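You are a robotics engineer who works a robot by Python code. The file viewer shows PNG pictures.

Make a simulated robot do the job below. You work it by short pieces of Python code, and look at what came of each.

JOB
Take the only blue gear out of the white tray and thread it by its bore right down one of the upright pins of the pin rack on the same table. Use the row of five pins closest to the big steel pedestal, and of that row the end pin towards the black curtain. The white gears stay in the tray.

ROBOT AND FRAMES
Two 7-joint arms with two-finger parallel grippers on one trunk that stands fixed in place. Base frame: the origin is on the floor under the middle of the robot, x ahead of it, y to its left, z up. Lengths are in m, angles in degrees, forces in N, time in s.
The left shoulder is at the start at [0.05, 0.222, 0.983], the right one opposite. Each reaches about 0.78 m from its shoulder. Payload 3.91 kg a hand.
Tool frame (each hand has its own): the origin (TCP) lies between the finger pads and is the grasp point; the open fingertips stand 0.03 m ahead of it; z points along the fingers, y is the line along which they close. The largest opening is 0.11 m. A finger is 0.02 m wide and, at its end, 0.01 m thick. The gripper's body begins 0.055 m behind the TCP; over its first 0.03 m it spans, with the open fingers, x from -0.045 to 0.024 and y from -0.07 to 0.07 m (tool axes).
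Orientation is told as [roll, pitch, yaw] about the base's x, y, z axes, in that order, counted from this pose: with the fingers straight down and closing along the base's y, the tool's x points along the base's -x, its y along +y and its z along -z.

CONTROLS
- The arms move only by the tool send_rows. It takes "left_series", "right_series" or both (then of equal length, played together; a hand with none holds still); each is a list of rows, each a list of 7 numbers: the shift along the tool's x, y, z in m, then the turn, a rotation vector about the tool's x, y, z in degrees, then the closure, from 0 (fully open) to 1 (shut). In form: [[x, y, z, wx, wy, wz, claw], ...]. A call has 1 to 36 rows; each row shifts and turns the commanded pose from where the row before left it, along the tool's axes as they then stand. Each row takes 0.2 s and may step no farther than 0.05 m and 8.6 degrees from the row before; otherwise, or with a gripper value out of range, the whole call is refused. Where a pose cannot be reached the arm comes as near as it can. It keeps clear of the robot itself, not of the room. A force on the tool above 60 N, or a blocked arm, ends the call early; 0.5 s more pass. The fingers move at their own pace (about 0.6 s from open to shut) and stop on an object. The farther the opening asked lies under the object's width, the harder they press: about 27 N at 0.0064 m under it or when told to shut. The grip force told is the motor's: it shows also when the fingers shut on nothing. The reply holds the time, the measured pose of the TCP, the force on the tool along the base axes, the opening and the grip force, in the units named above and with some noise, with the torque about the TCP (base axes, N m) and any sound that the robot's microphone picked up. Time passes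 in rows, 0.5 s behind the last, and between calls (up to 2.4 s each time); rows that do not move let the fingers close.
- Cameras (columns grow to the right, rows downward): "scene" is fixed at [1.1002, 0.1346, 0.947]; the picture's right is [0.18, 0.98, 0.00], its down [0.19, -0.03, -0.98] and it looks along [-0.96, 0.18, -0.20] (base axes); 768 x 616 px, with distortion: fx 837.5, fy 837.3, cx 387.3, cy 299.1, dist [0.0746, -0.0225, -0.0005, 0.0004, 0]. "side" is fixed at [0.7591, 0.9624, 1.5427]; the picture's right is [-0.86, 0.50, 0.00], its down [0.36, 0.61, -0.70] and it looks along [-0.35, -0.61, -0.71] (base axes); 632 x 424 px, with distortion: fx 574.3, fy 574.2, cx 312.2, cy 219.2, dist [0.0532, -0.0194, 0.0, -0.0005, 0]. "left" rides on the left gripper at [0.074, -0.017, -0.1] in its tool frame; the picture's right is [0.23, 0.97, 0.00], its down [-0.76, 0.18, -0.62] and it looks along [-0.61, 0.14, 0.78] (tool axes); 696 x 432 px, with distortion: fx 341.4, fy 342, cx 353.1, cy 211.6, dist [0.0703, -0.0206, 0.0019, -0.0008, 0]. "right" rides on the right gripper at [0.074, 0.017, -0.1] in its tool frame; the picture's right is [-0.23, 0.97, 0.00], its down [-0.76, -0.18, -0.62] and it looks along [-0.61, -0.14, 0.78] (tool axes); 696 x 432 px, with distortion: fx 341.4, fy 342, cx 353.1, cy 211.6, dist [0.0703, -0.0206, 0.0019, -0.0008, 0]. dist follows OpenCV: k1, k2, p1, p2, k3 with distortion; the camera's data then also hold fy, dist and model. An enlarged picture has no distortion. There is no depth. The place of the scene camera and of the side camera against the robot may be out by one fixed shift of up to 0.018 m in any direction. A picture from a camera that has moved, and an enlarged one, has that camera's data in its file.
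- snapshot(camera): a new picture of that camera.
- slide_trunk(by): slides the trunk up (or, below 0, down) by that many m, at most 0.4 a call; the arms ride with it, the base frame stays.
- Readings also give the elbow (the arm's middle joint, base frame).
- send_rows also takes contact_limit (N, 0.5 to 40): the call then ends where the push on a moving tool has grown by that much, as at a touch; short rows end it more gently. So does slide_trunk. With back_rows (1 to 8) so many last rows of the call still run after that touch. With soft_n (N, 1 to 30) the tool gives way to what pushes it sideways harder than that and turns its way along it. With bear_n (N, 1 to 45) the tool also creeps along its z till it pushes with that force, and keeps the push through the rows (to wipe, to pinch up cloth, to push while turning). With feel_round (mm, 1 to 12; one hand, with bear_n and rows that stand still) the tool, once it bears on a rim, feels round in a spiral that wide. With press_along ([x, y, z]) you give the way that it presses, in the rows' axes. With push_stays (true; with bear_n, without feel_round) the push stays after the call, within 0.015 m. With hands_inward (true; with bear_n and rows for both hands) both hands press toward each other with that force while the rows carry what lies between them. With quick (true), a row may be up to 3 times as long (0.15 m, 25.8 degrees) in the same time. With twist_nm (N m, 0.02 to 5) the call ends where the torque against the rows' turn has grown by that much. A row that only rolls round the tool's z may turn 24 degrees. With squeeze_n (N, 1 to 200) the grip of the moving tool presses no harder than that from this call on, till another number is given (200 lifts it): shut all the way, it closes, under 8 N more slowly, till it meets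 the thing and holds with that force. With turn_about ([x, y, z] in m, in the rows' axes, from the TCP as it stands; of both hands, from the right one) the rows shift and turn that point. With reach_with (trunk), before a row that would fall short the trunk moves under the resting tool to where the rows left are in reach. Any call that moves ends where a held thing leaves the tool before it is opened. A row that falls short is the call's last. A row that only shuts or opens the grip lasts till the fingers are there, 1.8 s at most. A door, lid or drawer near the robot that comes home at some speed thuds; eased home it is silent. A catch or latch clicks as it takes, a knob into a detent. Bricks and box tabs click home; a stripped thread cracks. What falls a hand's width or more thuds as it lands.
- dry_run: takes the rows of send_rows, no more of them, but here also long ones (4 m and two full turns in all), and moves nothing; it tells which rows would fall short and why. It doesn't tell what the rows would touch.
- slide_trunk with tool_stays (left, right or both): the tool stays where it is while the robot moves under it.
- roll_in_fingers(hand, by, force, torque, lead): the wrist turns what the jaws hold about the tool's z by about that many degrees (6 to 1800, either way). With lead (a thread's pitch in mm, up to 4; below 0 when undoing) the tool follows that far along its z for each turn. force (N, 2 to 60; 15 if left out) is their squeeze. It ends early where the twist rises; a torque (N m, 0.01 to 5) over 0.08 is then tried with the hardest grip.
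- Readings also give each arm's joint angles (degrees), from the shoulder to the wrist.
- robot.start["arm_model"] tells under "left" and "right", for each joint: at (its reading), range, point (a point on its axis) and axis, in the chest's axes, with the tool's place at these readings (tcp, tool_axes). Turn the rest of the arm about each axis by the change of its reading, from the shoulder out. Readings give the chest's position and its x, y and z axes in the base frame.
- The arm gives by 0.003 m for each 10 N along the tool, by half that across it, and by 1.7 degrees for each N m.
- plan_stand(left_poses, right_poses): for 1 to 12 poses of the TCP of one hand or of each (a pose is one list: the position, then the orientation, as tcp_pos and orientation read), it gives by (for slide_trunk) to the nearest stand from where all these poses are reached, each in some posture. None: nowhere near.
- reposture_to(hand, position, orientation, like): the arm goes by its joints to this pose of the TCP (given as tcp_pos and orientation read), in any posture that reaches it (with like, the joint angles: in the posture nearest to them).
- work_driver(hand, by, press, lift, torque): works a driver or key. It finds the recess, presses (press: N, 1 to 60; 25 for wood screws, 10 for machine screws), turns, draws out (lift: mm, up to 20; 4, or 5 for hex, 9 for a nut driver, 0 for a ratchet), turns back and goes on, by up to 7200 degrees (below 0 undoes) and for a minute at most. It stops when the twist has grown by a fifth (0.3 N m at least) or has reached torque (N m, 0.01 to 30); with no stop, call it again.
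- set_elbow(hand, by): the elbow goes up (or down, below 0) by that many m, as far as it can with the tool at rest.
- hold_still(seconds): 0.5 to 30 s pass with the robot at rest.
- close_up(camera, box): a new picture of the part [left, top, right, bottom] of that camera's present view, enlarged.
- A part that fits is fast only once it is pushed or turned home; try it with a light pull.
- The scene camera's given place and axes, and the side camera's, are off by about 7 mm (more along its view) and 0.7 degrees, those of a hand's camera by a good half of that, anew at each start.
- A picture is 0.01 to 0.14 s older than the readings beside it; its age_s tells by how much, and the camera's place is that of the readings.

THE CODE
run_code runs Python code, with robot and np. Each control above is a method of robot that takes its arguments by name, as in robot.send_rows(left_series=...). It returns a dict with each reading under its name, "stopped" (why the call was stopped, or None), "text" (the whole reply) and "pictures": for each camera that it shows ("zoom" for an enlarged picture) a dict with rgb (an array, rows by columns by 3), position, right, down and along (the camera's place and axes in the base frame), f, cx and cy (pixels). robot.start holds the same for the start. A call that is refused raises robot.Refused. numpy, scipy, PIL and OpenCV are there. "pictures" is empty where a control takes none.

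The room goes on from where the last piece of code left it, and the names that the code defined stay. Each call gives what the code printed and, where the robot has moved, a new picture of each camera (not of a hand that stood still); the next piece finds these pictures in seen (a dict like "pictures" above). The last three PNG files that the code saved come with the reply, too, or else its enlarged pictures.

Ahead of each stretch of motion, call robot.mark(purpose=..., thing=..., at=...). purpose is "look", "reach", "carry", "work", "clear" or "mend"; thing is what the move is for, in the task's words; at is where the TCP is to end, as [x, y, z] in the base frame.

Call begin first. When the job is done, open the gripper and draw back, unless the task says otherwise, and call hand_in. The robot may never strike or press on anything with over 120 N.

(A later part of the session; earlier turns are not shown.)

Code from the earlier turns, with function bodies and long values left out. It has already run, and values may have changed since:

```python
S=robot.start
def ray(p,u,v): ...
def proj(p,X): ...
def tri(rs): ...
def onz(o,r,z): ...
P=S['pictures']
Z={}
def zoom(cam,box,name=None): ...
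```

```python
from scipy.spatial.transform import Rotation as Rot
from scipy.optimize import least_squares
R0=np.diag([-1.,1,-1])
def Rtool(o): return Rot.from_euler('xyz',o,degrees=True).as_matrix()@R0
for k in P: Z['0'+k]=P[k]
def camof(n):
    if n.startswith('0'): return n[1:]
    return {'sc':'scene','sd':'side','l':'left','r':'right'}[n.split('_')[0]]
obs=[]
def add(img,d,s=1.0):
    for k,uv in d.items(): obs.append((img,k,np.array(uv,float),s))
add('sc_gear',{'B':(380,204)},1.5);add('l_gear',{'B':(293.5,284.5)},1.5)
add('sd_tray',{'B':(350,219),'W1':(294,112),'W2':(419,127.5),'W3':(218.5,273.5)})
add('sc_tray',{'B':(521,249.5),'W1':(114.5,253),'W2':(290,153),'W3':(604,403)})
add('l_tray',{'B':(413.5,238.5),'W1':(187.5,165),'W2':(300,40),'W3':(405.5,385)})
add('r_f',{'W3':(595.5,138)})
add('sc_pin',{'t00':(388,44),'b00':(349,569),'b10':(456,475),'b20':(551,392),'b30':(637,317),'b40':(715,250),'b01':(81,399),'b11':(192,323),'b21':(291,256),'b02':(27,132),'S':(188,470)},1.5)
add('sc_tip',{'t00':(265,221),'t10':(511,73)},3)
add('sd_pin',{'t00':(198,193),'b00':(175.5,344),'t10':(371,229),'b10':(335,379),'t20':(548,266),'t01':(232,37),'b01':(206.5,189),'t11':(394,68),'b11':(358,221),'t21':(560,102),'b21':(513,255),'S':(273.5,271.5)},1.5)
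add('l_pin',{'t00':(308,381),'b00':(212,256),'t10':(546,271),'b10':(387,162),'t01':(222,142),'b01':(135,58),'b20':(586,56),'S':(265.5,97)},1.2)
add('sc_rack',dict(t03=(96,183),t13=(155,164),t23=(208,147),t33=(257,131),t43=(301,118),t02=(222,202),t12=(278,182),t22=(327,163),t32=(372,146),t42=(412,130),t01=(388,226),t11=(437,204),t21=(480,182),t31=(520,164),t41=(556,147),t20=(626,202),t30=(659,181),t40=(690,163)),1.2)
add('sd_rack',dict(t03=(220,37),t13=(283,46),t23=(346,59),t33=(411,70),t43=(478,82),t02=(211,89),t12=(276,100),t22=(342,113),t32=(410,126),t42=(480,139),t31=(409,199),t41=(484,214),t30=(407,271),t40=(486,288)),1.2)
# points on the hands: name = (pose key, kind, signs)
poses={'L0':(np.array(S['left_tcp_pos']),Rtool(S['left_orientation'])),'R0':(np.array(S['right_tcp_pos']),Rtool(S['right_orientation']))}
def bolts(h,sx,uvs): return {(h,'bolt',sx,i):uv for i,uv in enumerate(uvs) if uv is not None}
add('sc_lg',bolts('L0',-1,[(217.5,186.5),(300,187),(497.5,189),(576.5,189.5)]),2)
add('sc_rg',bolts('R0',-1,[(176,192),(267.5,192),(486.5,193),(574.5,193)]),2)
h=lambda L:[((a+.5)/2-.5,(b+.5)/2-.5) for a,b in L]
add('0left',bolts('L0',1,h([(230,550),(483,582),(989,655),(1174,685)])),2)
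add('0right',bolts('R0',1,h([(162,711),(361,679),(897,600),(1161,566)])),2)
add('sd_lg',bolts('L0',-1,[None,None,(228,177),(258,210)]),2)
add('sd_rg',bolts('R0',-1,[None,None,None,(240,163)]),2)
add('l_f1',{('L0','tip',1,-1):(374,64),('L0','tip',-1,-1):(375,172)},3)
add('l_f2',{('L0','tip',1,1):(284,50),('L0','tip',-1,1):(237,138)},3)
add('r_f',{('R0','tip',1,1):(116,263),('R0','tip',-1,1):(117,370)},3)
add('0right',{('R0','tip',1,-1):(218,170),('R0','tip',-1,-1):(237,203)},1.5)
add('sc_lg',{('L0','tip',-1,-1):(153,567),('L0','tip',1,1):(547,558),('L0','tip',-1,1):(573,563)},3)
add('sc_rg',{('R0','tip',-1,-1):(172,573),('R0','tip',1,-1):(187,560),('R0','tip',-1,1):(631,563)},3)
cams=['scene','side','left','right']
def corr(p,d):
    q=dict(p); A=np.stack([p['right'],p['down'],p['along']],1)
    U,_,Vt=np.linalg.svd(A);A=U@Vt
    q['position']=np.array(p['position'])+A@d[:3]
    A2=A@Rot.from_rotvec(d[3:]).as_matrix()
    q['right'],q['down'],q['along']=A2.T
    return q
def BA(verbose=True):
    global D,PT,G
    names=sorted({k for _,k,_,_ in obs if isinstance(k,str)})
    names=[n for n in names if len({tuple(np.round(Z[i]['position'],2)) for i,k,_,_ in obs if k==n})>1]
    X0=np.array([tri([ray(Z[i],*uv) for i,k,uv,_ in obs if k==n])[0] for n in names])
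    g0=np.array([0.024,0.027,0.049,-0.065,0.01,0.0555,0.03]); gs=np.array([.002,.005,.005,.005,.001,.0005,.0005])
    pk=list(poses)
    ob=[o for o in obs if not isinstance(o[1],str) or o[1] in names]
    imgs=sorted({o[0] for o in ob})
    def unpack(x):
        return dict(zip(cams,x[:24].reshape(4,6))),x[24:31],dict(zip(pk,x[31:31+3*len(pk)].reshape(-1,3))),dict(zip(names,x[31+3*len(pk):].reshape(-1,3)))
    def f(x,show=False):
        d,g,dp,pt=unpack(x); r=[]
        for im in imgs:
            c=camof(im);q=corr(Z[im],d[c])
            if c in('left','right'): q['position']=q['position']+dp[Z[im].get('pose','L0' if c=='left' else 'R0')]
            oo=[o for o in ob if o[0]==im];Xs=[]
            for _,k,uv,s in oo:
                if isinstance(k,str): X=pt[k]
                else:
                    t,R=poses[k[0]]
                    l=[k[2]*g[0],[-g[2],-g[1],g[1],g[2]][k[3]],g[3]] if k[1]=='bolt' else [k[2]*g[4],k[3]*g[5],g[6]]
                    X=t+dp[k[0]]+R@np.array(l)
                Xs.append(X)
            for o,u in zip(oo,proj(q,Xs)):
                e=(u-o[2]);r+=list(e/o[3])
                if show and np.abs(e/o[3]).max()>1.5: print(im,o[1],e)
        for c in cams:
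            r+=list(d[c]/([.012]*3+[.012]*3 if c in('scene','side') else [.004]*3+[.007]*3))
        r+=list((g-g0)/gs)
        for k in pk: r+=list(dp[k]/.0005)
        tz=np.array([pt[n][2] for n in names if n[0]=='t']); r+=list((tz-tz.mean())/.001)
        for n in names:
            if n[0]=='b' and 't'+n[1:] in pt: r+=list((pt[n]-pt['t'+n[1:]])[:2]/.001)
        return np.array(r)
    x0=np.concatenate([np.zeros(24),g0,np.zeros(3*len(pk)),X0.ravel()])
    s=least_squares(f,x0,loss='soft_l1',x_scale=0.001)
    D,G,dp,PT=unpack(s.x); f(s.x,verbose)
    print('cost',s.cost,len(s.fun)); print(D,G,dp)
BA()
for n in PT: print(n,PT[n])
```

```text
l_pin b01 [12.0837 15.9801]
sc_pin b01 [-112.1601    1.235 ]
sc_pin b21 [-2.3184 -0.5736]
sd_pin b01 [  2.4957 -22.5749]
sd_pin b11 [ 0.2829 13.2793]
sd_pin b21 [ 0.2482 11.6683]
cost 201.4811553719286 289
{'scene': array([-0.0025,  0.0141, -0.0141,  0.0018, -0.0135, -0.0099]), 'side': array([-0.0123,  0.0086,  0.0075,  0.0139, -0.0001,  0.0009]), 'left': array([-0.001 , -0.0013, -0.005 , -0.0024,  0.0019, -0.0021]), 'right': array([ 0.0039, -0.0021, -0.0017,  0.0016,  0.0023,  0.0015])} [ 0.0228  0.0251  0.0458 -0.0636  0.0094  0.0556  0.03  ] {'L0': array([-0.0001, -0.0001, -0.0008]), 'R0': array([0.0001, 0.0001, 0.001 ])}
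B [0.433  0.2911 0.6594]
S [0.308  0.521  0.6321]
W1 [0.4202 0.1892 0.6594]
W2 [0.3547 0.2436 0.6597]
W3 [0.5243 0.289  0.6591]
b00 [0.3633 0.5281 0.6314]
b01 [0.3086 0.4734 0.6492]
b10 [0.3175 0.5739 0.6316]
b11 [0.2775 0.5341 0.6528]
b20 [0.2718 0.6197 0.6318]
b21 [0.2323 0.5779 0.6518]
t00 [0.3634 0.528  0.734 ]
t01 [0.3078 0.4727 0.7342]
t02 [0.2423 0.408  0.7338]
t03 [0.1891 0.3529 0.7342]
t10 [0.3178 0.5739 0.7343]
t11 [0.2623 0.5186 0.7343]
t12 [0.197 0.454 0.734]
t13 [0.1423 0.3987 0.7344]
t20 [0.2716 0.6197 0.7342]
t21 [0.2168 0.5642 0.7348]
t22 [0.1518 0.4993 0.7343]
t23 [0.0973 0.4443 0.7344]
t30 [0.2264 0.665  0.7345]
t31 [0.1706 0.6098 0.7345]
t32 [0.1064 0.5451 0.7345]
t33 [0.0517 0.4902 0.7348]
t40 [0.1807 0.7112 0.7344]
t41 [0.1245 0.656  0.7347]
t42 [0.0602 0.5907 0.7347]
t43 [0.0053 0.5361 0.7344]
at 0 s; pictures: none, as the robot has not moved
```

```python
ren={'b01':'b11','b11':'b21','b21':'b31','b02':'b42'}
obs[:]=[(i,ren.get(k,k) if i=='sc_pin' else k,uv,s) for i,k,uv,s in obs]
BA()
for n in ['B','W1','W2','W3','S','b00','t00','b10','t10','b01','t01','t40','t03']: print(n,PT[n])
def C(n): return corr(Z[n],D[camof(n)])
q=C('sc_gear'); dep=(PT['B']-q['position'])@q['along']; print('mm/px',dep/q['f']*1000,'hub',244*dep/q['f'],'od',355*dep/q['f'],'bore',55*dep/q['f'], 'chamfer', 62*dep/q['f'])
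q=C('sc_tip'); v=PT['t00']-q['position'];dep=v@q['along']; print('pin d',77*dep/q['f']*np.cos(np.arctan(v@q['right']/dep)))
# heights on the gear: front edge of hub / teeth
q=C('sc_gear'); u=q['position']-PT['B'];u[2]=0;u/=np.linalg.norm(u)
for nm,r,uv in [('hub top edge',.0175,(380,256)),('hub foot',.0175,(380,349)),('tooth top',.0255,(382,374)),('tooth foot',.0255,(381,472))]:
    o,d=ray(q,*uv); t=((PT['B']+u*r-o)@u)/(d@u); print(nm,o+t*d)
# tray rim
for a,b in [((373,392),(258.5,208)),((219,451),(207,301)),((487,543),(315,329)),((615,452),(352,226))]:
    print([onz(*ray(C('0scene'),*a),z) for z in (0.68,)], [onz(*ray(C('0side'),*b),z) for z in (0.68,)])
# pedestal
for uv in [(356,268),(548,225),(690,140),(620,232)]:
    print([onz(*ray(C('0left'),*uv),z) for z in (0.0,0.3,0.5)])
```

```text
cost 16.332656142614425 287
{'scene': array([-0.0031,  0.0132, -0.0143,  0.0004, -0.0126, -0.0103]), 'side': array([-0.0112,  0.0084,  0.0073,  0.0137, -0.0012,  0.0015]), 'left': array([-0.001 , -0.0014, -0.005 , -0.0035,  0.002 , -0.0022]), 'right': array([ 0.0039, -0.0022, -0.0017,  0.0009,  0.0023,  0.0019])} [ 0.0228  0.0252  0.0458 -0.0636  0.0094  0.0556  0.03  ] {'L0': array([-0.0002, -0.    , -0.0008]), 'R0': array([0.0001, 0.    , 0.001 ])}
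B [0.4333 0.2912 0.6594]
W1 [0.4205 0.1893 0.6593]
W2 [0.3549 0.2437 0.6596]
W3 [0.5245 0.289  0.6592]
S [0.3083 0.5213 0.6319]
b00 [0.3636 0.5284 0.6313]
t00 [0.3637 0.5282 0.7339]
b10 [0.3178 0.5742 0.6314]
t10 [0.318  0.5741 0.7341]
b01 [0.3075 0.4729 0.6313]
t01 [0.3079 0.4729 0.734 ]
t40 [0.1812 0.7115 0.7342]
t03 [0.1895 0.3531 0.7339]
mm/px 0.1430013129143596 hub 0.03489232035110375 od 0.05076546608459767 bore 0.00786507221028978 chamfer 0.008866081400690298
pin d 0.005899645571767682
hub top edge [0.4503 0.2873 0.6586]
hub foot [0.4504 0.2875 0.6448]
tooth top [0.4582 0.286  0.6445]
tooth foot [0.4583 0.2861 0.63  ]
[array([0.3144, 0.2496, 0.68  ])] [array([0.4176, 0.117 , 0.68  ])]
[array([0.4526, 0.1019, 0.68  ])] [array([0.6106, 0.2941, 0.68  ])]
[array([0.6367, 0.2749, 0.68  ])] [array([0.4697, 0.4479, 0.68  ])]
[array([0.5011, 0.4226, 0.68  ])] [array([0.2729, 0.2648, 0.68  ])]
[array([1.3354, 0.6385, 0.    ]), array([1.0107, 0.5577, 0.3   ]), array([0.7943, 0.5038, 0.5   ])]
[array([0.932 , 1.2839, 0.    ]), array([0.7297, 1.0073, 0.3   ]), array([0.5949, 0.8228, 0.5   ])]
[array([0.5264, 1.4947, 0.    ]), array([0.4472, 1.1541, 0.3   ]), array([0.3944, 0.927 , 0.5   ])]
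[array([0.9015, 1.5582, 0.    ]), array([0.7085, 1.1983, 0.3   ]), array([0.5798, 0.9584, 0.5   ])]
at 0 s; pictures: none, as the robot has not moved
```

```python
def claw(gap): return float(np.clip(1-gap/0.11,0,1))
def rows_for(pts,p0,R,c0,c1):
    rows=[];prev=np.array(p0,float);n=len(pts)
    for i,p in enumerate(pts):
        d=R.T@(p-prev);prev=p
        rows.append([float(v) for v in d]+[0.,0.,0.,float(c0+(c1-c0)*(i+1)/n)])
    return rows
def ease(n):
    t=np.arange(1,n+1)/n; return t*t*(3-2*t)
def bez(ctrl,n):
    from math import comb
    ctrl=np.array(ctrl,float);m=len(ctrl)-1;t=np.linspace(0,1,400)[:,None]
    c=sum(comb(m,k)*t**k*(1-t)**(m-k)*ctrl[k] for k in range(m+1))
    s=np.r_[0,np.cumsum(np.linalg.norm(np.diff(c,axis=0),axis=1))]
    return np.stack([np.interp(ease(n)*s[-1],s,c[:,j]) for j in range(3)],1)
B=PT['B'];T=PT['t00']
p0=np.array(S['left_tcp_pos'])
way=np.array([[B[0],B[1],0.73],[B[0],B[1],0.681],[B[0],B[1],0.79],[0.42,0.42,0.82],[T[0],T[1],0.825],[T[0],T[1],0.78],[T[0],T[1],0.73],[T[0],T[1],0.683],[T[0],T[1],0.82]])
r=robot.dry_run(left_series=rows_for(way,p0,R0,0,0.4));print(r['text'])
```

```text
every row is in reach
at 0 s; pictures: scene, side
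```

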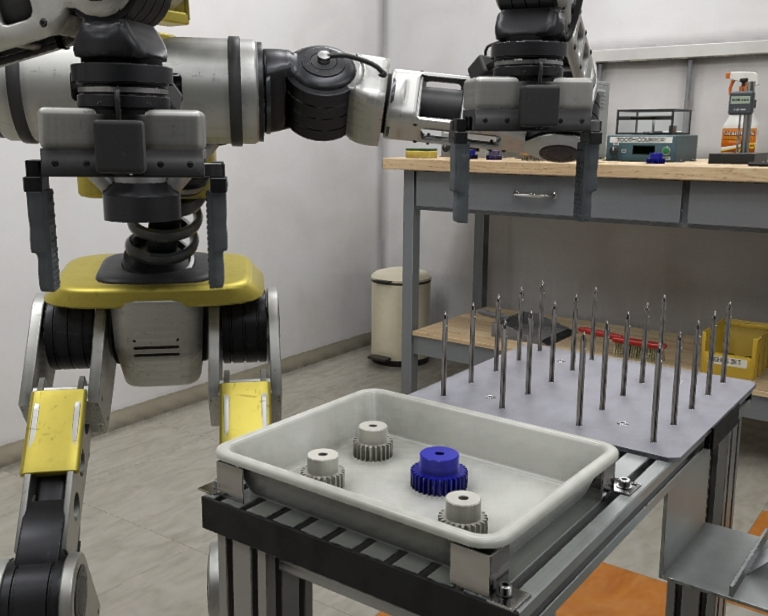

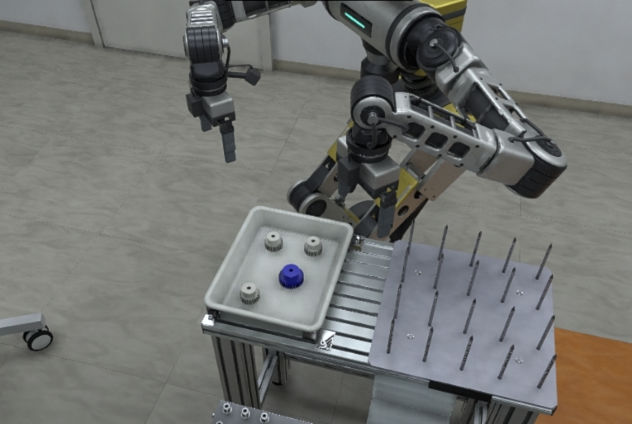

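```python
goal=np.array([B[0],B[1],0.712])
robot.mark(purpose='reach',thing='blue gear',at=goal.tolist())
pts=bez([p0,[B[0]-0.01,B[1]+0.01,0.83],[B[0],B[1],0.79],goal],9)
r=robot.send_rows(left_series=rows_for(pts,p0,R0,0,claw(0.06)));print(r['text'])
zoom('scene',[375,385,505,505],'sc_pre');
zoom('left',[220,70,480,270],'l_pre');
zoom('side',[250,215,340,295],'sd_pre');
```

```text
time: 2.2
left_tcp_pos: [0.433, 0.2903, 0.7109]
left_orientation: [0.4, 0.2, 0.1]
left_wrist_force: [0.6, -0.2, -0.6]
left_wrist_torque: [0.0, -0.02, 0.0]
left_finger_gap: 0.0599
left_gripper_force: 0.1
left_joint angles: [55.0, 56.7, -60.1, 102.7, 71.9, -93.9, 40.5]
left_elbow: [0.2004, 0.4604, 0.8879]
right_tcp_pos: [0.4625, 0.0438, 0.8478]
right_orientation: [0.0, 0.0, 0.1]
right_wrist_force: [0.5, 0.2, 0.2]
right_wrist_torque: [0.01, -0.01, 0.0]
right_finger_gap: 0.1096
right_gripper_force: 0.1
right_joint angles: [86.2, 1.8, -73.3, 73.1, -98.7, 104.7, -110.3]
right_elbow: [0.3475, -0.2136, 0.9682]
left joints allow a turn about the tool's z of: [210.0, -130.0]
trunk travel left (down, up): [-0.225, 0.258]
chest position: [0.0006, 0.0004, 0.9827]
chest axes: [[1.0, 0.0, -0.0001], [0.0, 1.0, 0.0], [0.0001, 0.0, 1.0]]
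sc_pre {'position': array([1.1002, 0.1346, 0.947 ]), 'right': array([0.1786, 0.9839, 0.    ]), 'down': array([ 0.1923, -0.0349, -0.9807]), 'along': array([-0.9649,  0.1752, -0.1955]), 'f': 4310.4, 'cx': 113.4, 'cy': -441.5, 'age_s': 0.106, 'rgb': (614, 768, 3)}
l_pre {'position': array([0.3604, 0.2743, 0.8112]), 'right': array([-0.2285,  0.9735,  0.0072]), 'down': array([0.7636, 0.1746, 0.6217]), 'along': array([ 0.6039,  0.1476, -0.7833]), 'f': 748.0, 'cx': 354.2, 'cy': 306.8, 'age_s': 0.09, 'rgb': (434, 696, 3)}
sd_pre {'position': array([0.7591, 0.9624, 1.5427]), 'right': array([-0.865 ,  0.5017,  0.    ]), 'down': array([ 0.3561,  0.614 , -0.7045]), 'along': array([-0.3534, -0.6094, -0.7097]), 'f': 3026.3, 'cx': 406.4, 'cy': 22.0, 'age_s': 0.091, 'rgb': (421, 632, 3)}
at 2 s; pictures: scene, left, side, sc_pre.png, l_pre.png, sd_pre.png
```

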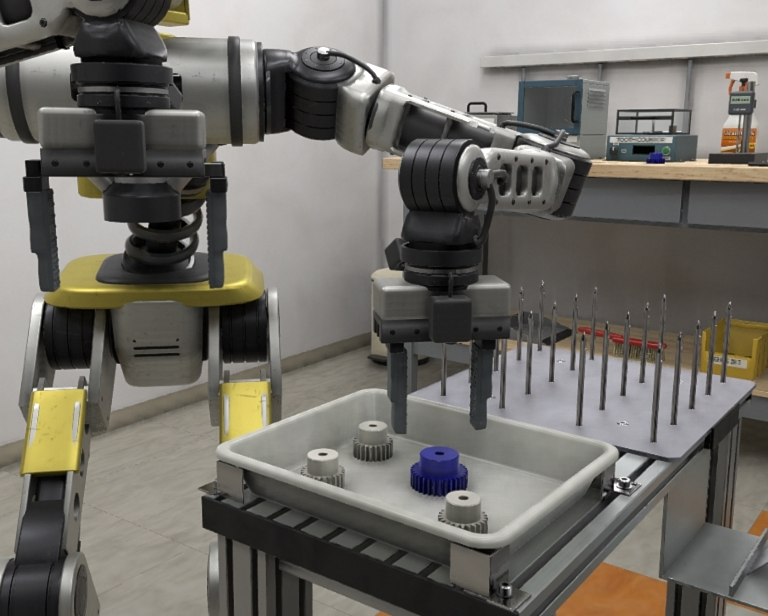

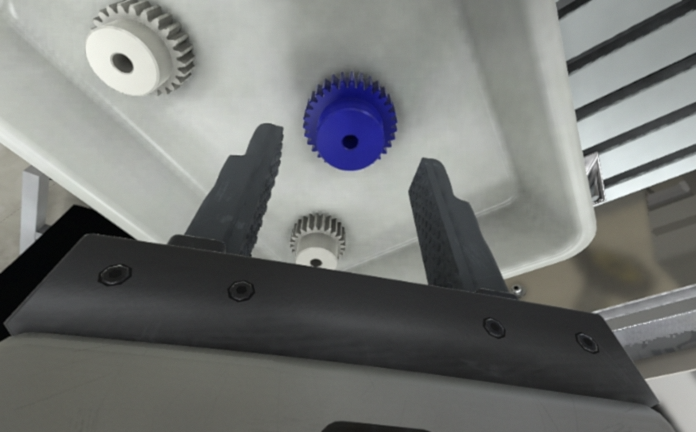

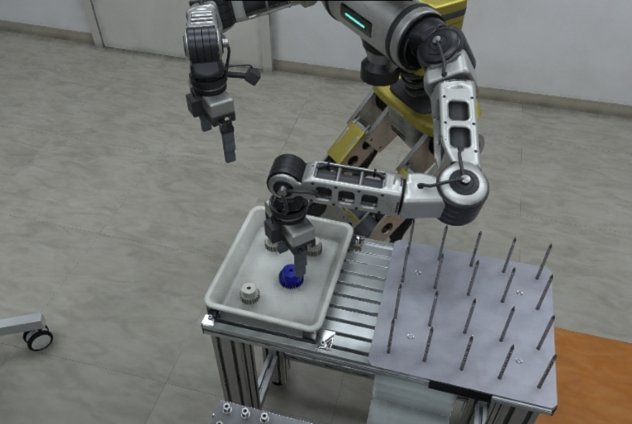

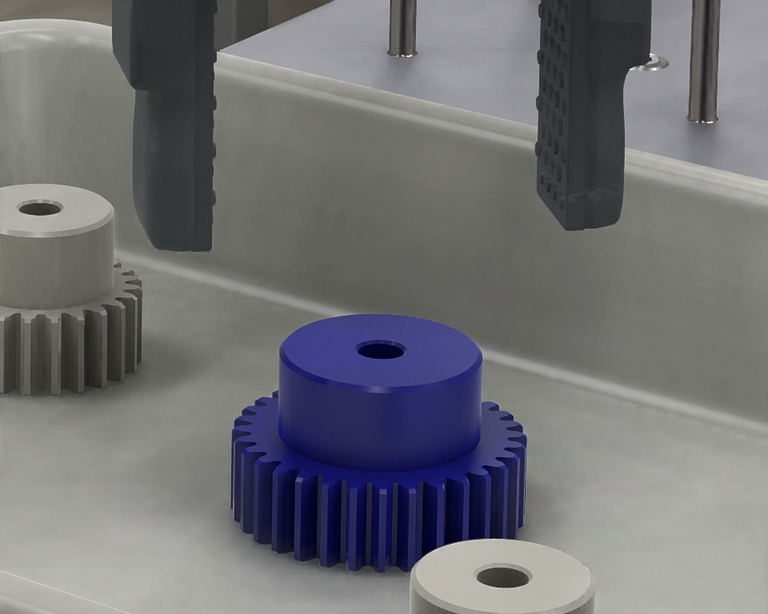

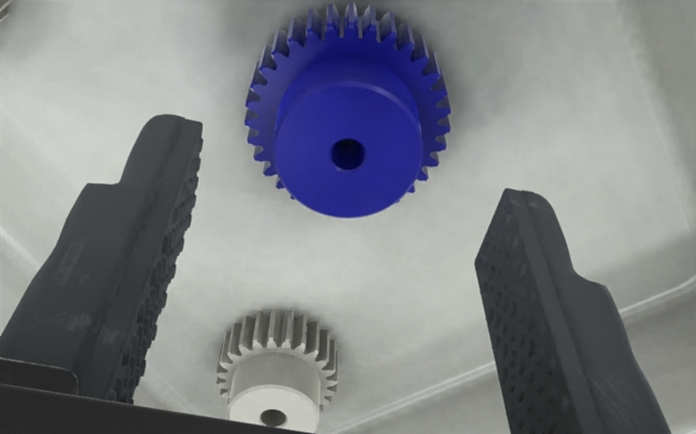

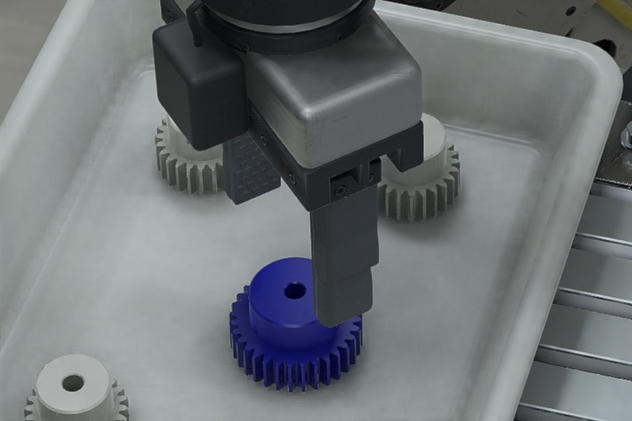

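```python
def meas(n=6):
    ps=[];os_=[]
    for _ in range(n):
        r=robot.snapshot(camera='side')
        if 'left_tcp_pos' not in r: print(r.keys()); return None
        ps.append(r['left_tcp_pos']);os_.append(r['left_orientation'])
    print(np.mean(ps,0),np.std(ps,0),np.mean(os_,0))
    return np.mean(ps,0),Rtool(np.mean(os_,0))
m=meas()
t,R=m if m else (np.array(r['left_tcp_pos']),Rtool(r['left_orientation']))
print('B in left',proj(C('l_pre'),B),'seen (348,154.5)',onz(*ray(C('l_pre'),348,154.5),B[2]))
tips=[t+R@np.array([sx*.0094,sy*.0306,.03]) for sy in(-1,1) for sx in(1,-1)]
for n in ['sc_pre','l_pre','sd_pre']: print(n,proj(C(n),tips))
```

```text
dict_keys(['stopped', 'text', 'taken', 'pictures'])
B in left [[351.876  153.1368]] seen (348,154.5) [0.4338 0.2904 0.6594]
sc_pre [[192.7728 220.8176]
 [213.398  259.5565]
 [538.0863 200.8223]
 [566.9895 238.5379]]
l_pre [[204.7943 125.9894]
 [194.963  208.463 ]
 [506.8024 190.4949]
 [476.3247 264.0082]]
sd_pre [[276.2449 189.8601]
 [232.5024 208.5528]
 [355.5878 295.3788]
 [310.8179 315.3541]]
at 2 s; pictures: none, as the robot has not moved
```

```python
import inspect
poses['L1']=(t,R);Z['l_pre']['pose']='L1'
k=0.0306/0.0556
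add('l_pre',{'B':(348,154.5),'W3':(273,418)},1)
add('l_pre',{('L1','tip',1,-k):(203,123),('L1','tip',1,k):(505,188),('L1','tip',-1,k):(475,261)},2.5)
add('sc_pre',{('L1','tip',-1,-k):(212,250),('L1','tip',1,k):(537,192),('L1','tip',-1,k):(566,230)},2.5)
add('sd_pre',{('L1','tip',-1,-k):(235,204),('L1','tip',1,-k):(280,185)},2)
add('sd_pre',{'B':(295,290.5),'W3':(72.5,383)},1.5)
add('sd_pre',bolts('L1',-1,[None,None,(264,142),(297,181)]),2)
BA()
for n in ['B','b00','t00']: print(n,PT[n])
```

```text
sd_pre ('L1', 'bolt', -1, 3) [-4.2439 -2.1546]
cost 24.128535455682393 318
{'scene': array([-0.0035,  0.0133, -0.015 , -0.0006, -0.0119, -0.0109]), 'side': array([-0.0113,  0.0072,  0.0071,  0.0118, -0.0017,  0.0026]), 'left': array([-0.0009, -0.0015, -0.0051, -0.0056,  0.0015, -0.002 ]), 'right': array([ 0.0039, -0.0024, -0.0018, -0.0006,  0.0019,  0.0032])} [ 0.0229  0.0252  0.0459 -0.0636  0.0095  0.0556  0.03  ] {'L0': array([ 0.    , -0.0001, -0.0016]), 'R0': array([ 0.0004, -0.0002,  0.0003]), 'L1': array([-0.0005,  0.0003,  0.0003])}
B [0.4341 0.2912 0.6586]
b00 [0.3644 0.5286 0.6304]
t00 [0.3644 0.5284 0.7332]
at 2 s; pictures: none, as the robot has not moved
```

```python
cur=np.array(r['left_tcp_pos'])
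goal=np.array([0.4340,0.2908,0.6796])
robot.mark(purpose='reach',thing='blue gear',at=goal.tolist())
c=claw(0.06)
rows=rows_for(bez([cur,goal],4),cur,R0,c,c)+[[0,0,0,0,0,0,c],[0,0,0,0,0,0,1.0],[0,0,0,0,0,0,1.0]]
def brief(r): print('\n'.join(l for l in r['text'].split('\n') if not l.startswith(('right','chest','trunk'))))
r=robot.send_rows(left_series=rows);brief(r)
zoom('scene',[375,385,505,505],'sc_g');
zoom('left',[220,70,480,270],'l_g');
zoom('side',[250,225,340,305],'sd_g');
```

```text
time: 4.0
left_tcp_pos: [0.4335, 0.2917, 0.68]
left_orientation: [0.4, 0.2, 0.1]
left_wrist_force: [0.4, -1.3, 0.3]
left_mean force: [0.01, 0.01, -0.1]
left_wrist_torque: [0.01, -0.01, 0.01]
left_finger_gap: 0.0337
left_gripper_force: 26.7
left_joint angles: [52.0, 55.8, -61.3, 100.3, 69.2, -89.9, 39.4]
left_elbow: [0.2019, 0.4572, 0.8796]
left joints allow a turn about the tool's z of: [210.0, -150.0]
sc_g {'position': array([1.1002, 0.1346, 0.947 ]), 'right': array([0.1786, 0.9839, 0.    ]), 'down': array([ 0.1923, -0.0349, -0.9807]), 'along': array([-0.9649,  0.1752, -0.1955]), 'f': 4310.4, 'cx': 113.4, 'cy': -441.5, 'age_s': 0.076, 'rgb': (614, 768, 3)}
l_g {'position': array([0.3613, 0.275 , 0.7807]), 'right': array([-0.2287,  0.9735,  0.0044]), 'down': array([0.7624, 0.1763, 0.6226]), 'along': array([ 0.6052,  0.1457, -0.7825]), 'f': 748.0, 'cx': 354.2, 'cy': 306.8, 'age_s': 0.093, 'rgb': (434, 696, 3)}
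sd_g {'position': array([0.7591, 0.9624, 1.5427]), 'right': array([-0.865 ,  0.5017,  0.    ]), 'down': array([ 0.3561,  0.614 , -0.7045]), 'along': array([-0.3534, -0.6094, -0.7097]), 'f': 3026.3, 'cx': 406.4, 'cy': -30.5, 'age_s': 0.095, 'rgb': (421, 632, 3)}
at 4 s; pictures: scene, left, side, sc_g.png, l_g.png, sd_g.png
```

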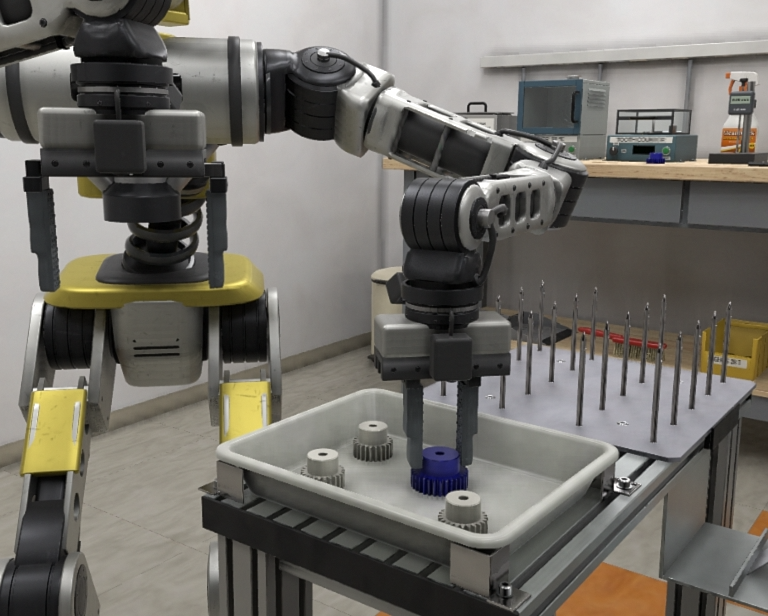

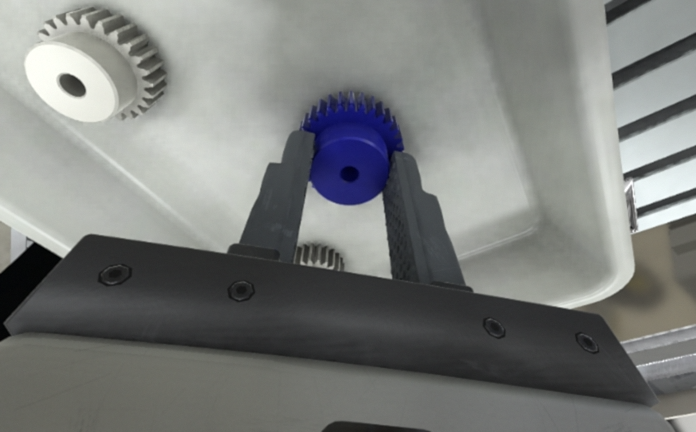

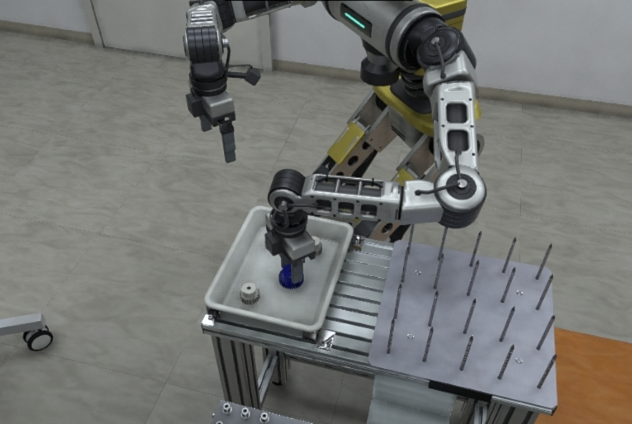

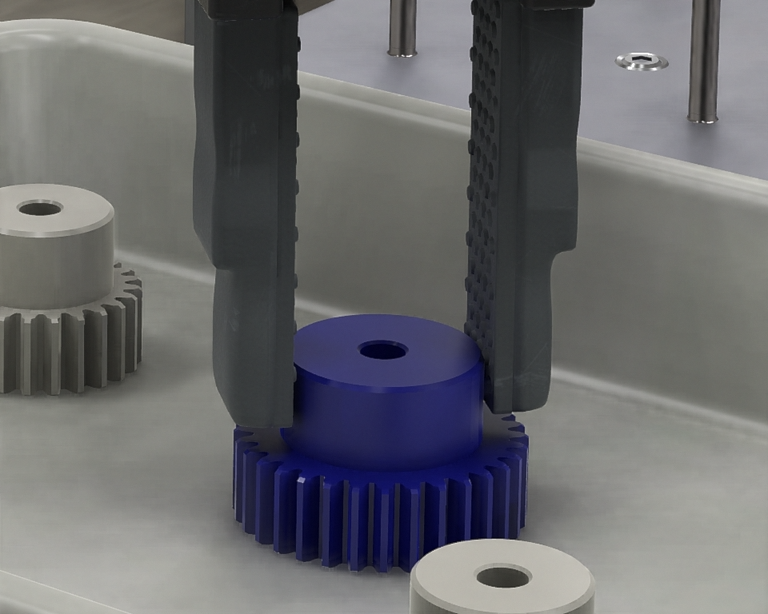

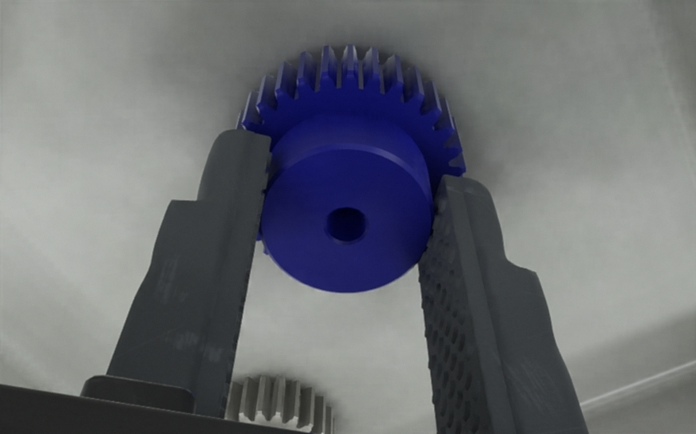

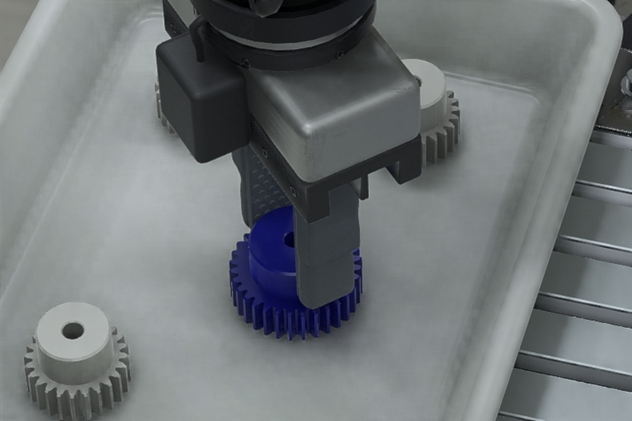

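```python
cur=np.array(r['left_tcp_pos'])
T=PT['t00']
off=np.array([0.4341,0.2915,0])-np.array([0.4337,0.2915,0])
goal=np.array([T[0],T[1],0.795])-off
robot.mark(purpose='carry',thing='blue gear',at=goal.tolist())
pts=bez([cur,cur+[0,0,0.12],[cur[0],cur[1]+0.02,0.84],[goal[0],goal[1]-0.03,0.85],goal],14)
print(pts)
r=robot.send_rows(left_series=rows_for(pts,cur,R0,1,1));brief(r)
zoom('scene',[600,260,730,370],'sc_h');
zoom('left',[220,70,480,270],'l_h');
zoom('side',[350,280,440,360],'sd_h');
```

```text
[[0.4335 0.2917 0.6852]
 [0.4335 0.292  0.6997]
 [0.4333 0.2933 0.7219]
 [0.4322 0.298  0.7499]
 [0.4288 0.3107 0.7801]
 [0.4213 0.3354 0.8052]
 [0.411  0.3682 0.8205]
 [0.3996 0.4035 0.8277]
 [0.3885 0.4379 0.829 ]
 [0.3787 0.4693 0.8258]
 [0.3709 0.4958 0.8188]
 [0.366  0.5151 0.8091]
 [0.3641 0.5256 0.7993]
 [0.364  0.5284 0.795 ]]
time: 7.3
left_tcp_pos: [0.3639, 0.5267, 0.7951]
left_orientation: [0.3, 0.1, 0.0]
left_wrist_force: [-0.2, 0.3, -0.2]
left_wrist_torque: [-0.04, 0.01, -0.03]
left_finger_gap: 0.0337
left_gripper_force: 27.0
left_joint angles: [53.8, 88.6, -52.8, 91.2, 89.0, -91.1, 2.3]
left_elbow: [0.0779, 0.5193, 0.9784]
left joints allow a turn about the tool's z of: [170.0, -170.0]
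sc_h {'position': array([1.1002, 0.1346, 0.947 ]), 'right': array([0.1786, 0.9839, 0.    ]), 'down': array([ 0.1923, -0.0349, -0.9807]), 'along': array([-0.9649,  0.1752, -0.1955]), 'f': 4700.5, 'cx': -1160.2, 'cy': 218.1, 'age_s': 0.082, 'rgb': (614, 768, 3)}
l_h {'position': array([0.2925, 0.5118, 0.8961]), 'right': array([-0.2285,  0.9735,  0.0035]), 'down': array([0.762 , 0.1766, 0.623 ]), 'along': array([ 0.6059,  0.1451, -0.7822]), 'f': 748.0, 'cx': 354.2, 'cy': 306.8, 'age_s': 0.099, 'rgb': (434, 696, 3)}
sd_h {'position': array([0.7591, 0.9624, 1.5427]), 'right': array([-0.865 ,  0.5017,  0.    ]), 'down': array([ 0.3561,  0.614 , -0.7045]), 'along': array([-0.3534, -0.6094, -0.7097]), 'f': 3032.6, 'cx': -120.2, 'cy': -320.1, 'age_s': 0.101, 'rgb': (421, 632, 3)}
at 7 s; pictures: scene, left, side, sc_h.png, l_h.png, sd_h.png
```

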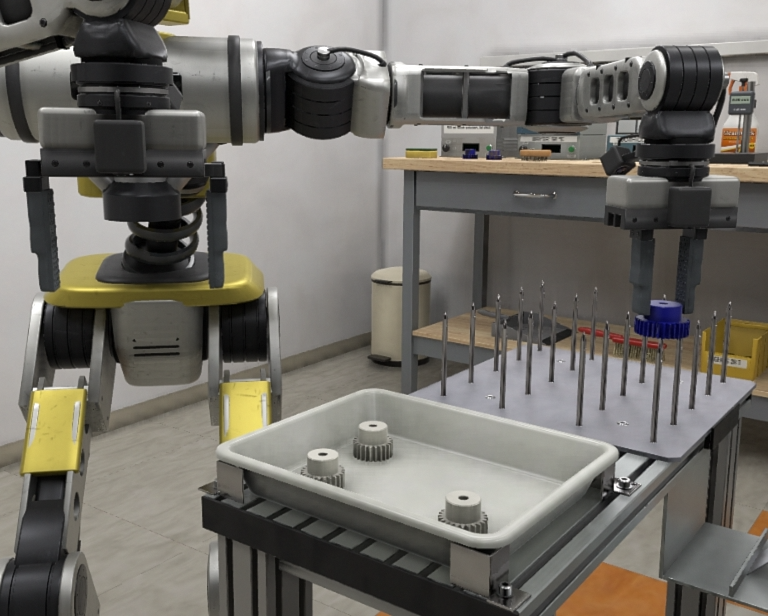

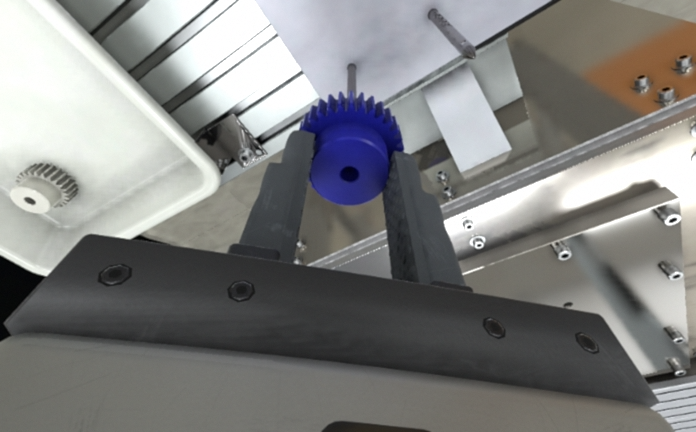

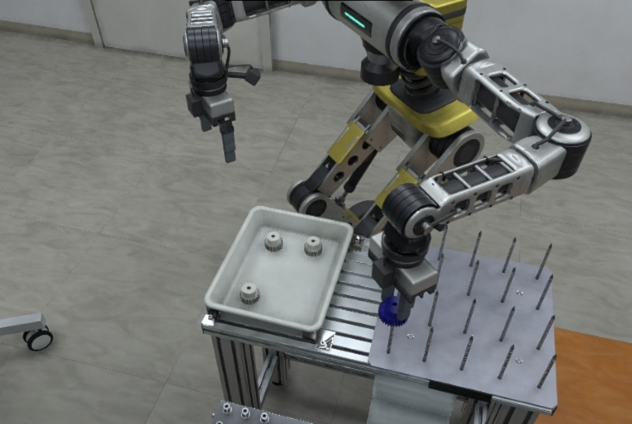

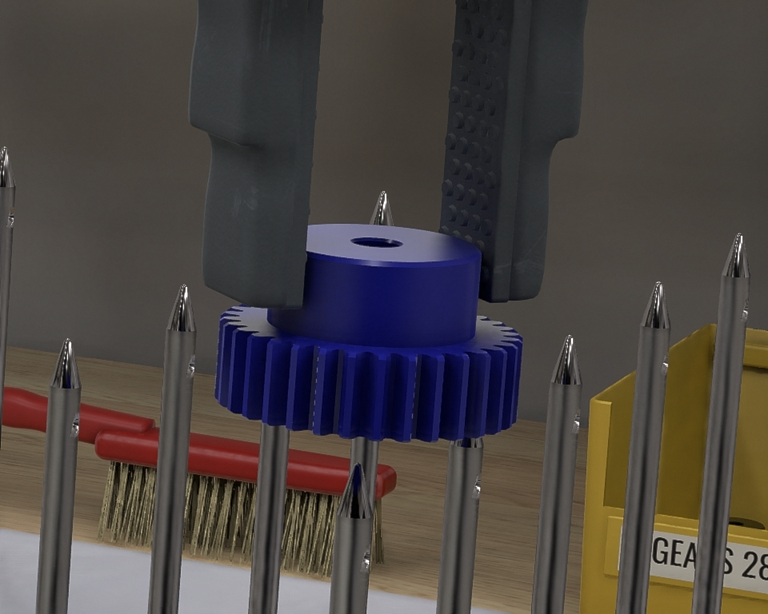

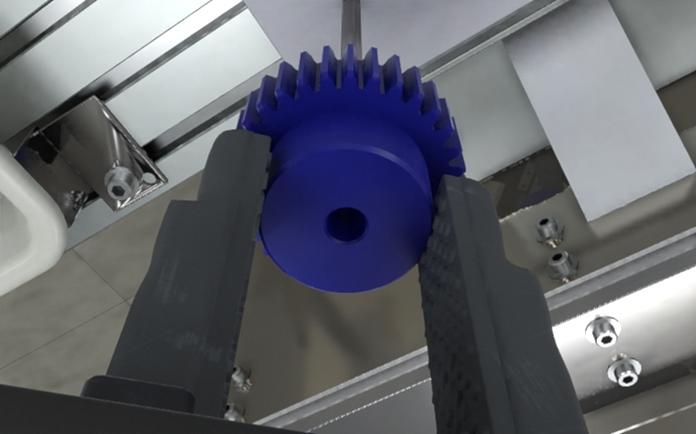

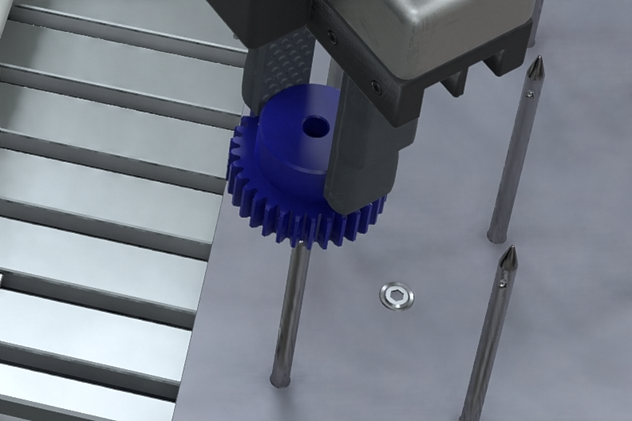

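```python
zoom('scene',[600,260,730,370],'sc_h2');
zoom('side',[350,280,440,360],'sd_h2');
zoom('left',[290,0,510,200],'l_h2');
X,e=tri([ray(C('sc_h'),376.5,242),ray(C('sd_h'),316,126)]);print('bore top',X,e)
Tt,e=tri([ray(C('sc_h'),358.5,463),ray(C('sd_pin'),198,193)]);print('tip',Tt,e)
Tb,e=tri([ray(C('sc_pin'),349,569),ray(C('sd_h'),280,382)]);print('base',Tb,e)
print('diff',X-Tt)
for n in ['sc_h','sd_h','l_h2']: print(n,proj(C(n),[[Tt[0],Tt[1],X[2]],Tt,Tb,PT['t10'],X]))
```

```text
sc_h2 {'position': array([1.1002, 0.1346, 0.947 ]), 'right': array([0.1786, 0.9839, 0.    ]), 'down': array([ 0.1923, -0.0349, -0.9807]), 'along': array([-0.9649,  0.1752, -0.1955]), 'f': 4700.5, 'cx': -1160.2, 'cy': 218.1, 'age_s': 0.082, 'rgb': (614, 768, 3)}
sd_h2 {'position': array([0.7591, 0.9624, 1.5427]), 'right': array([-0.865 ,  0.5017,  0.    ]), 'down': array([ 0.3561,  0.614 , -0.7045]), 'along': array([-0.3534, -0.6094, -0.7097]), 'f': 3032.6, 'cx': -120.2, 'cy': -320.1, 'age_s': 0.101, 'rgb': (421, 632, 3)}
l_h2 {'position': array([0.2925, 0.5118, 0.8961]), 'right': array([-0.2285,  0.9735,  0.0035]), 'down': array([0.762 , 0.1766, 0.623 ]), 'along': array([ 0.6059,  0.1451, -0.7822]), 'f': 758.3, 'cx': 245.7, 'cy': 459.8, 'age_s': 0.099, 'rgb': (434, 696, 3)}
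bore top [0.3659 0.5278 0.7736] [0.00012832933163041833, 0.00012832933163021962]
tip [0.3648 0.5282 0.7334] [9.041344245997214e-06, 9.041344245951266e-06]
base [0.3644 0.5288 0.6303] [0.0002980972193384613, 0.00029809721933855105]
diff [ 0.001  -0.0003  0.0402]
sc_h [[ 374.9192  240.271 ]
 [ 358.4598  462.9655]
 [ 319.742  1013.7202]
 [ 470.4947  394.9962]
 [ 375.9312  241.5046]]
sd_h [[319.3588 125.8301]
 [306.9393 202.6105]
 [280.1196 381.1212]
 [512.3476 246.1066]
 [315.9721 126.4165]]
l_h2 [[243.8848 368.9981]
 [243.6076 277.5831]
 [245.1557 143.7442]
 [511.8878 123.3233]
 [240.9271 373.0931]]
at 7 s; pictures: sc_h2.png, sd_h2.png, l_h2.png
```

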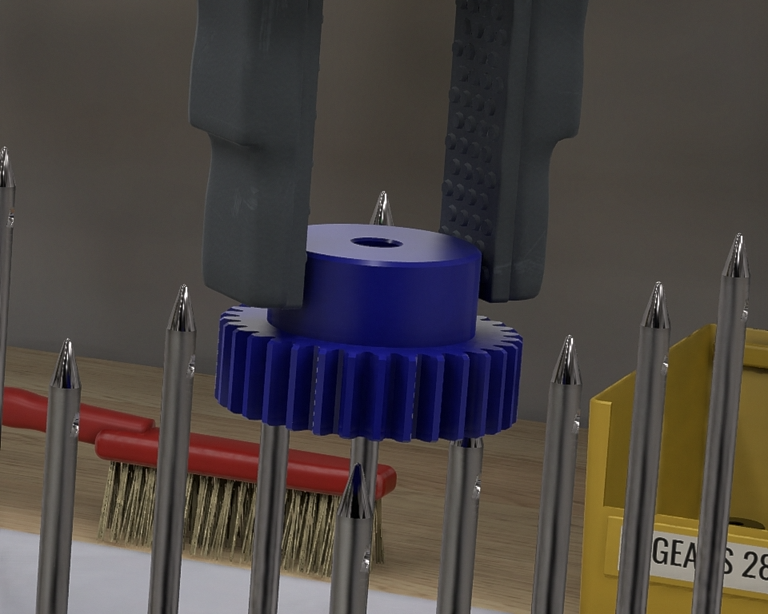

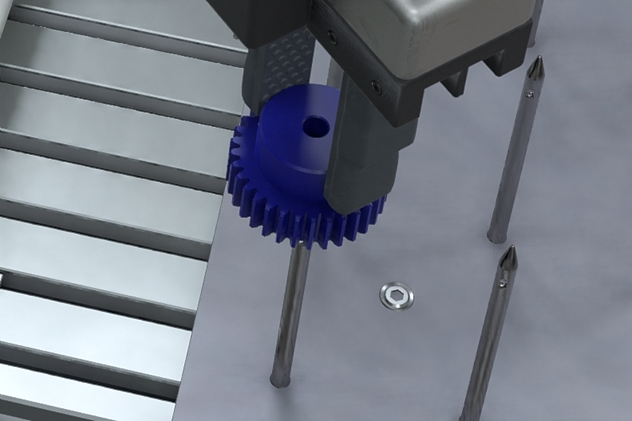

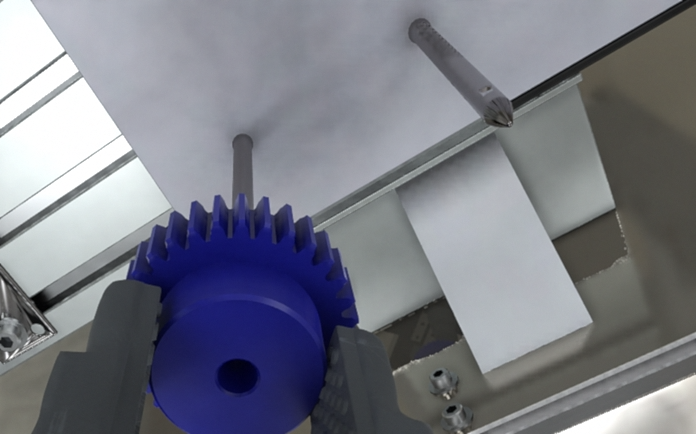

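```python
cur=np.array(r['left_tcp_pos'])
d=np.array([-0.0010,0.0004,0])
pts=[cur+d*min(1,(i+1)/2)+[0,0,-0.005*(i+1)] for i in range(11)]
robot.mark(purpose='carry',thing='blue gear onto the end pin',at=pts[-1].tolist())
r=robot.send_rows(left_series=rows_for(pts,cur,R0,1,1),contact_limit=5);brief(r)
zoom('scene',[595,300,725,410],'sc_i');
zoom('left',[220,70,480,270],'l_i');
zoom('side',[350,290,440,370],'sd_i');
```

```text
time: 9.9
left_tcp_pos: [0.3637, 0.5287, 0.7392]
left_orientation: [0.3, 0.1, 0.0]
left_wrist_force: [-0.2, -0.8, -0.5]
left_wrist_torque: [-0.03, -0.04, -0.02]
left_finger_gap: 0.0337
left_gripper_force: 27.4
left_joint angles: [48.2, 87.8, -56.8, 90.2, 88.3, -81.5, 2.1]
left_elbow: [0.0752, 0.5184, 0.975]
left joints allow a turn about the tool's z of: [170.0, -170.0]
sc_i {'position': array([1.1002, 0.1346, 0.947 ]), 'right': array([0.1786, 0.9839, 0.    ]), 'down': array([ 0.1923, -0.0349, -0.9807]), 'along': array([-0.9649,  0.1752, -0.1955]), 'f': 4704.0, 'cx': -1133.3, 'cy': -5.2, 'age_s': 0.09, 'rgb': (614, 768, 3)}
l_i {'position': array([0.2902, 0.512 , 0.8402]), 'right': array([-0.2272,  0.9738,  0.0022]), 'down': array([0.7625, 0.1765, 0.6224]), 'along': array([ 0.6057,  0.1431, -0.7827]), 'f': 748.0, 'cx': 354.2, 'cy': 306.8, 'age_s': 0.107, 'rgb': (434, 696, 3)}
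sd_i {'position': array([0.7591, 0.9624, 1.5427]), 'right': array([-0.865 ,  0.5017,  0.    ]), 'down': array([ 0.3561,  0.614 , -0.7045]), 'along': array([-0.3534, -0.6094, -0.7097]), 'f': 3035.7, 'cx': -120.4, 'cy': -373.2, 'age_s': 0.109, 'rgb': (421, 632, 3)}
at 10 s; pictures: scene, left, side, sc_i.png, l_i.png, sd_i.png
```

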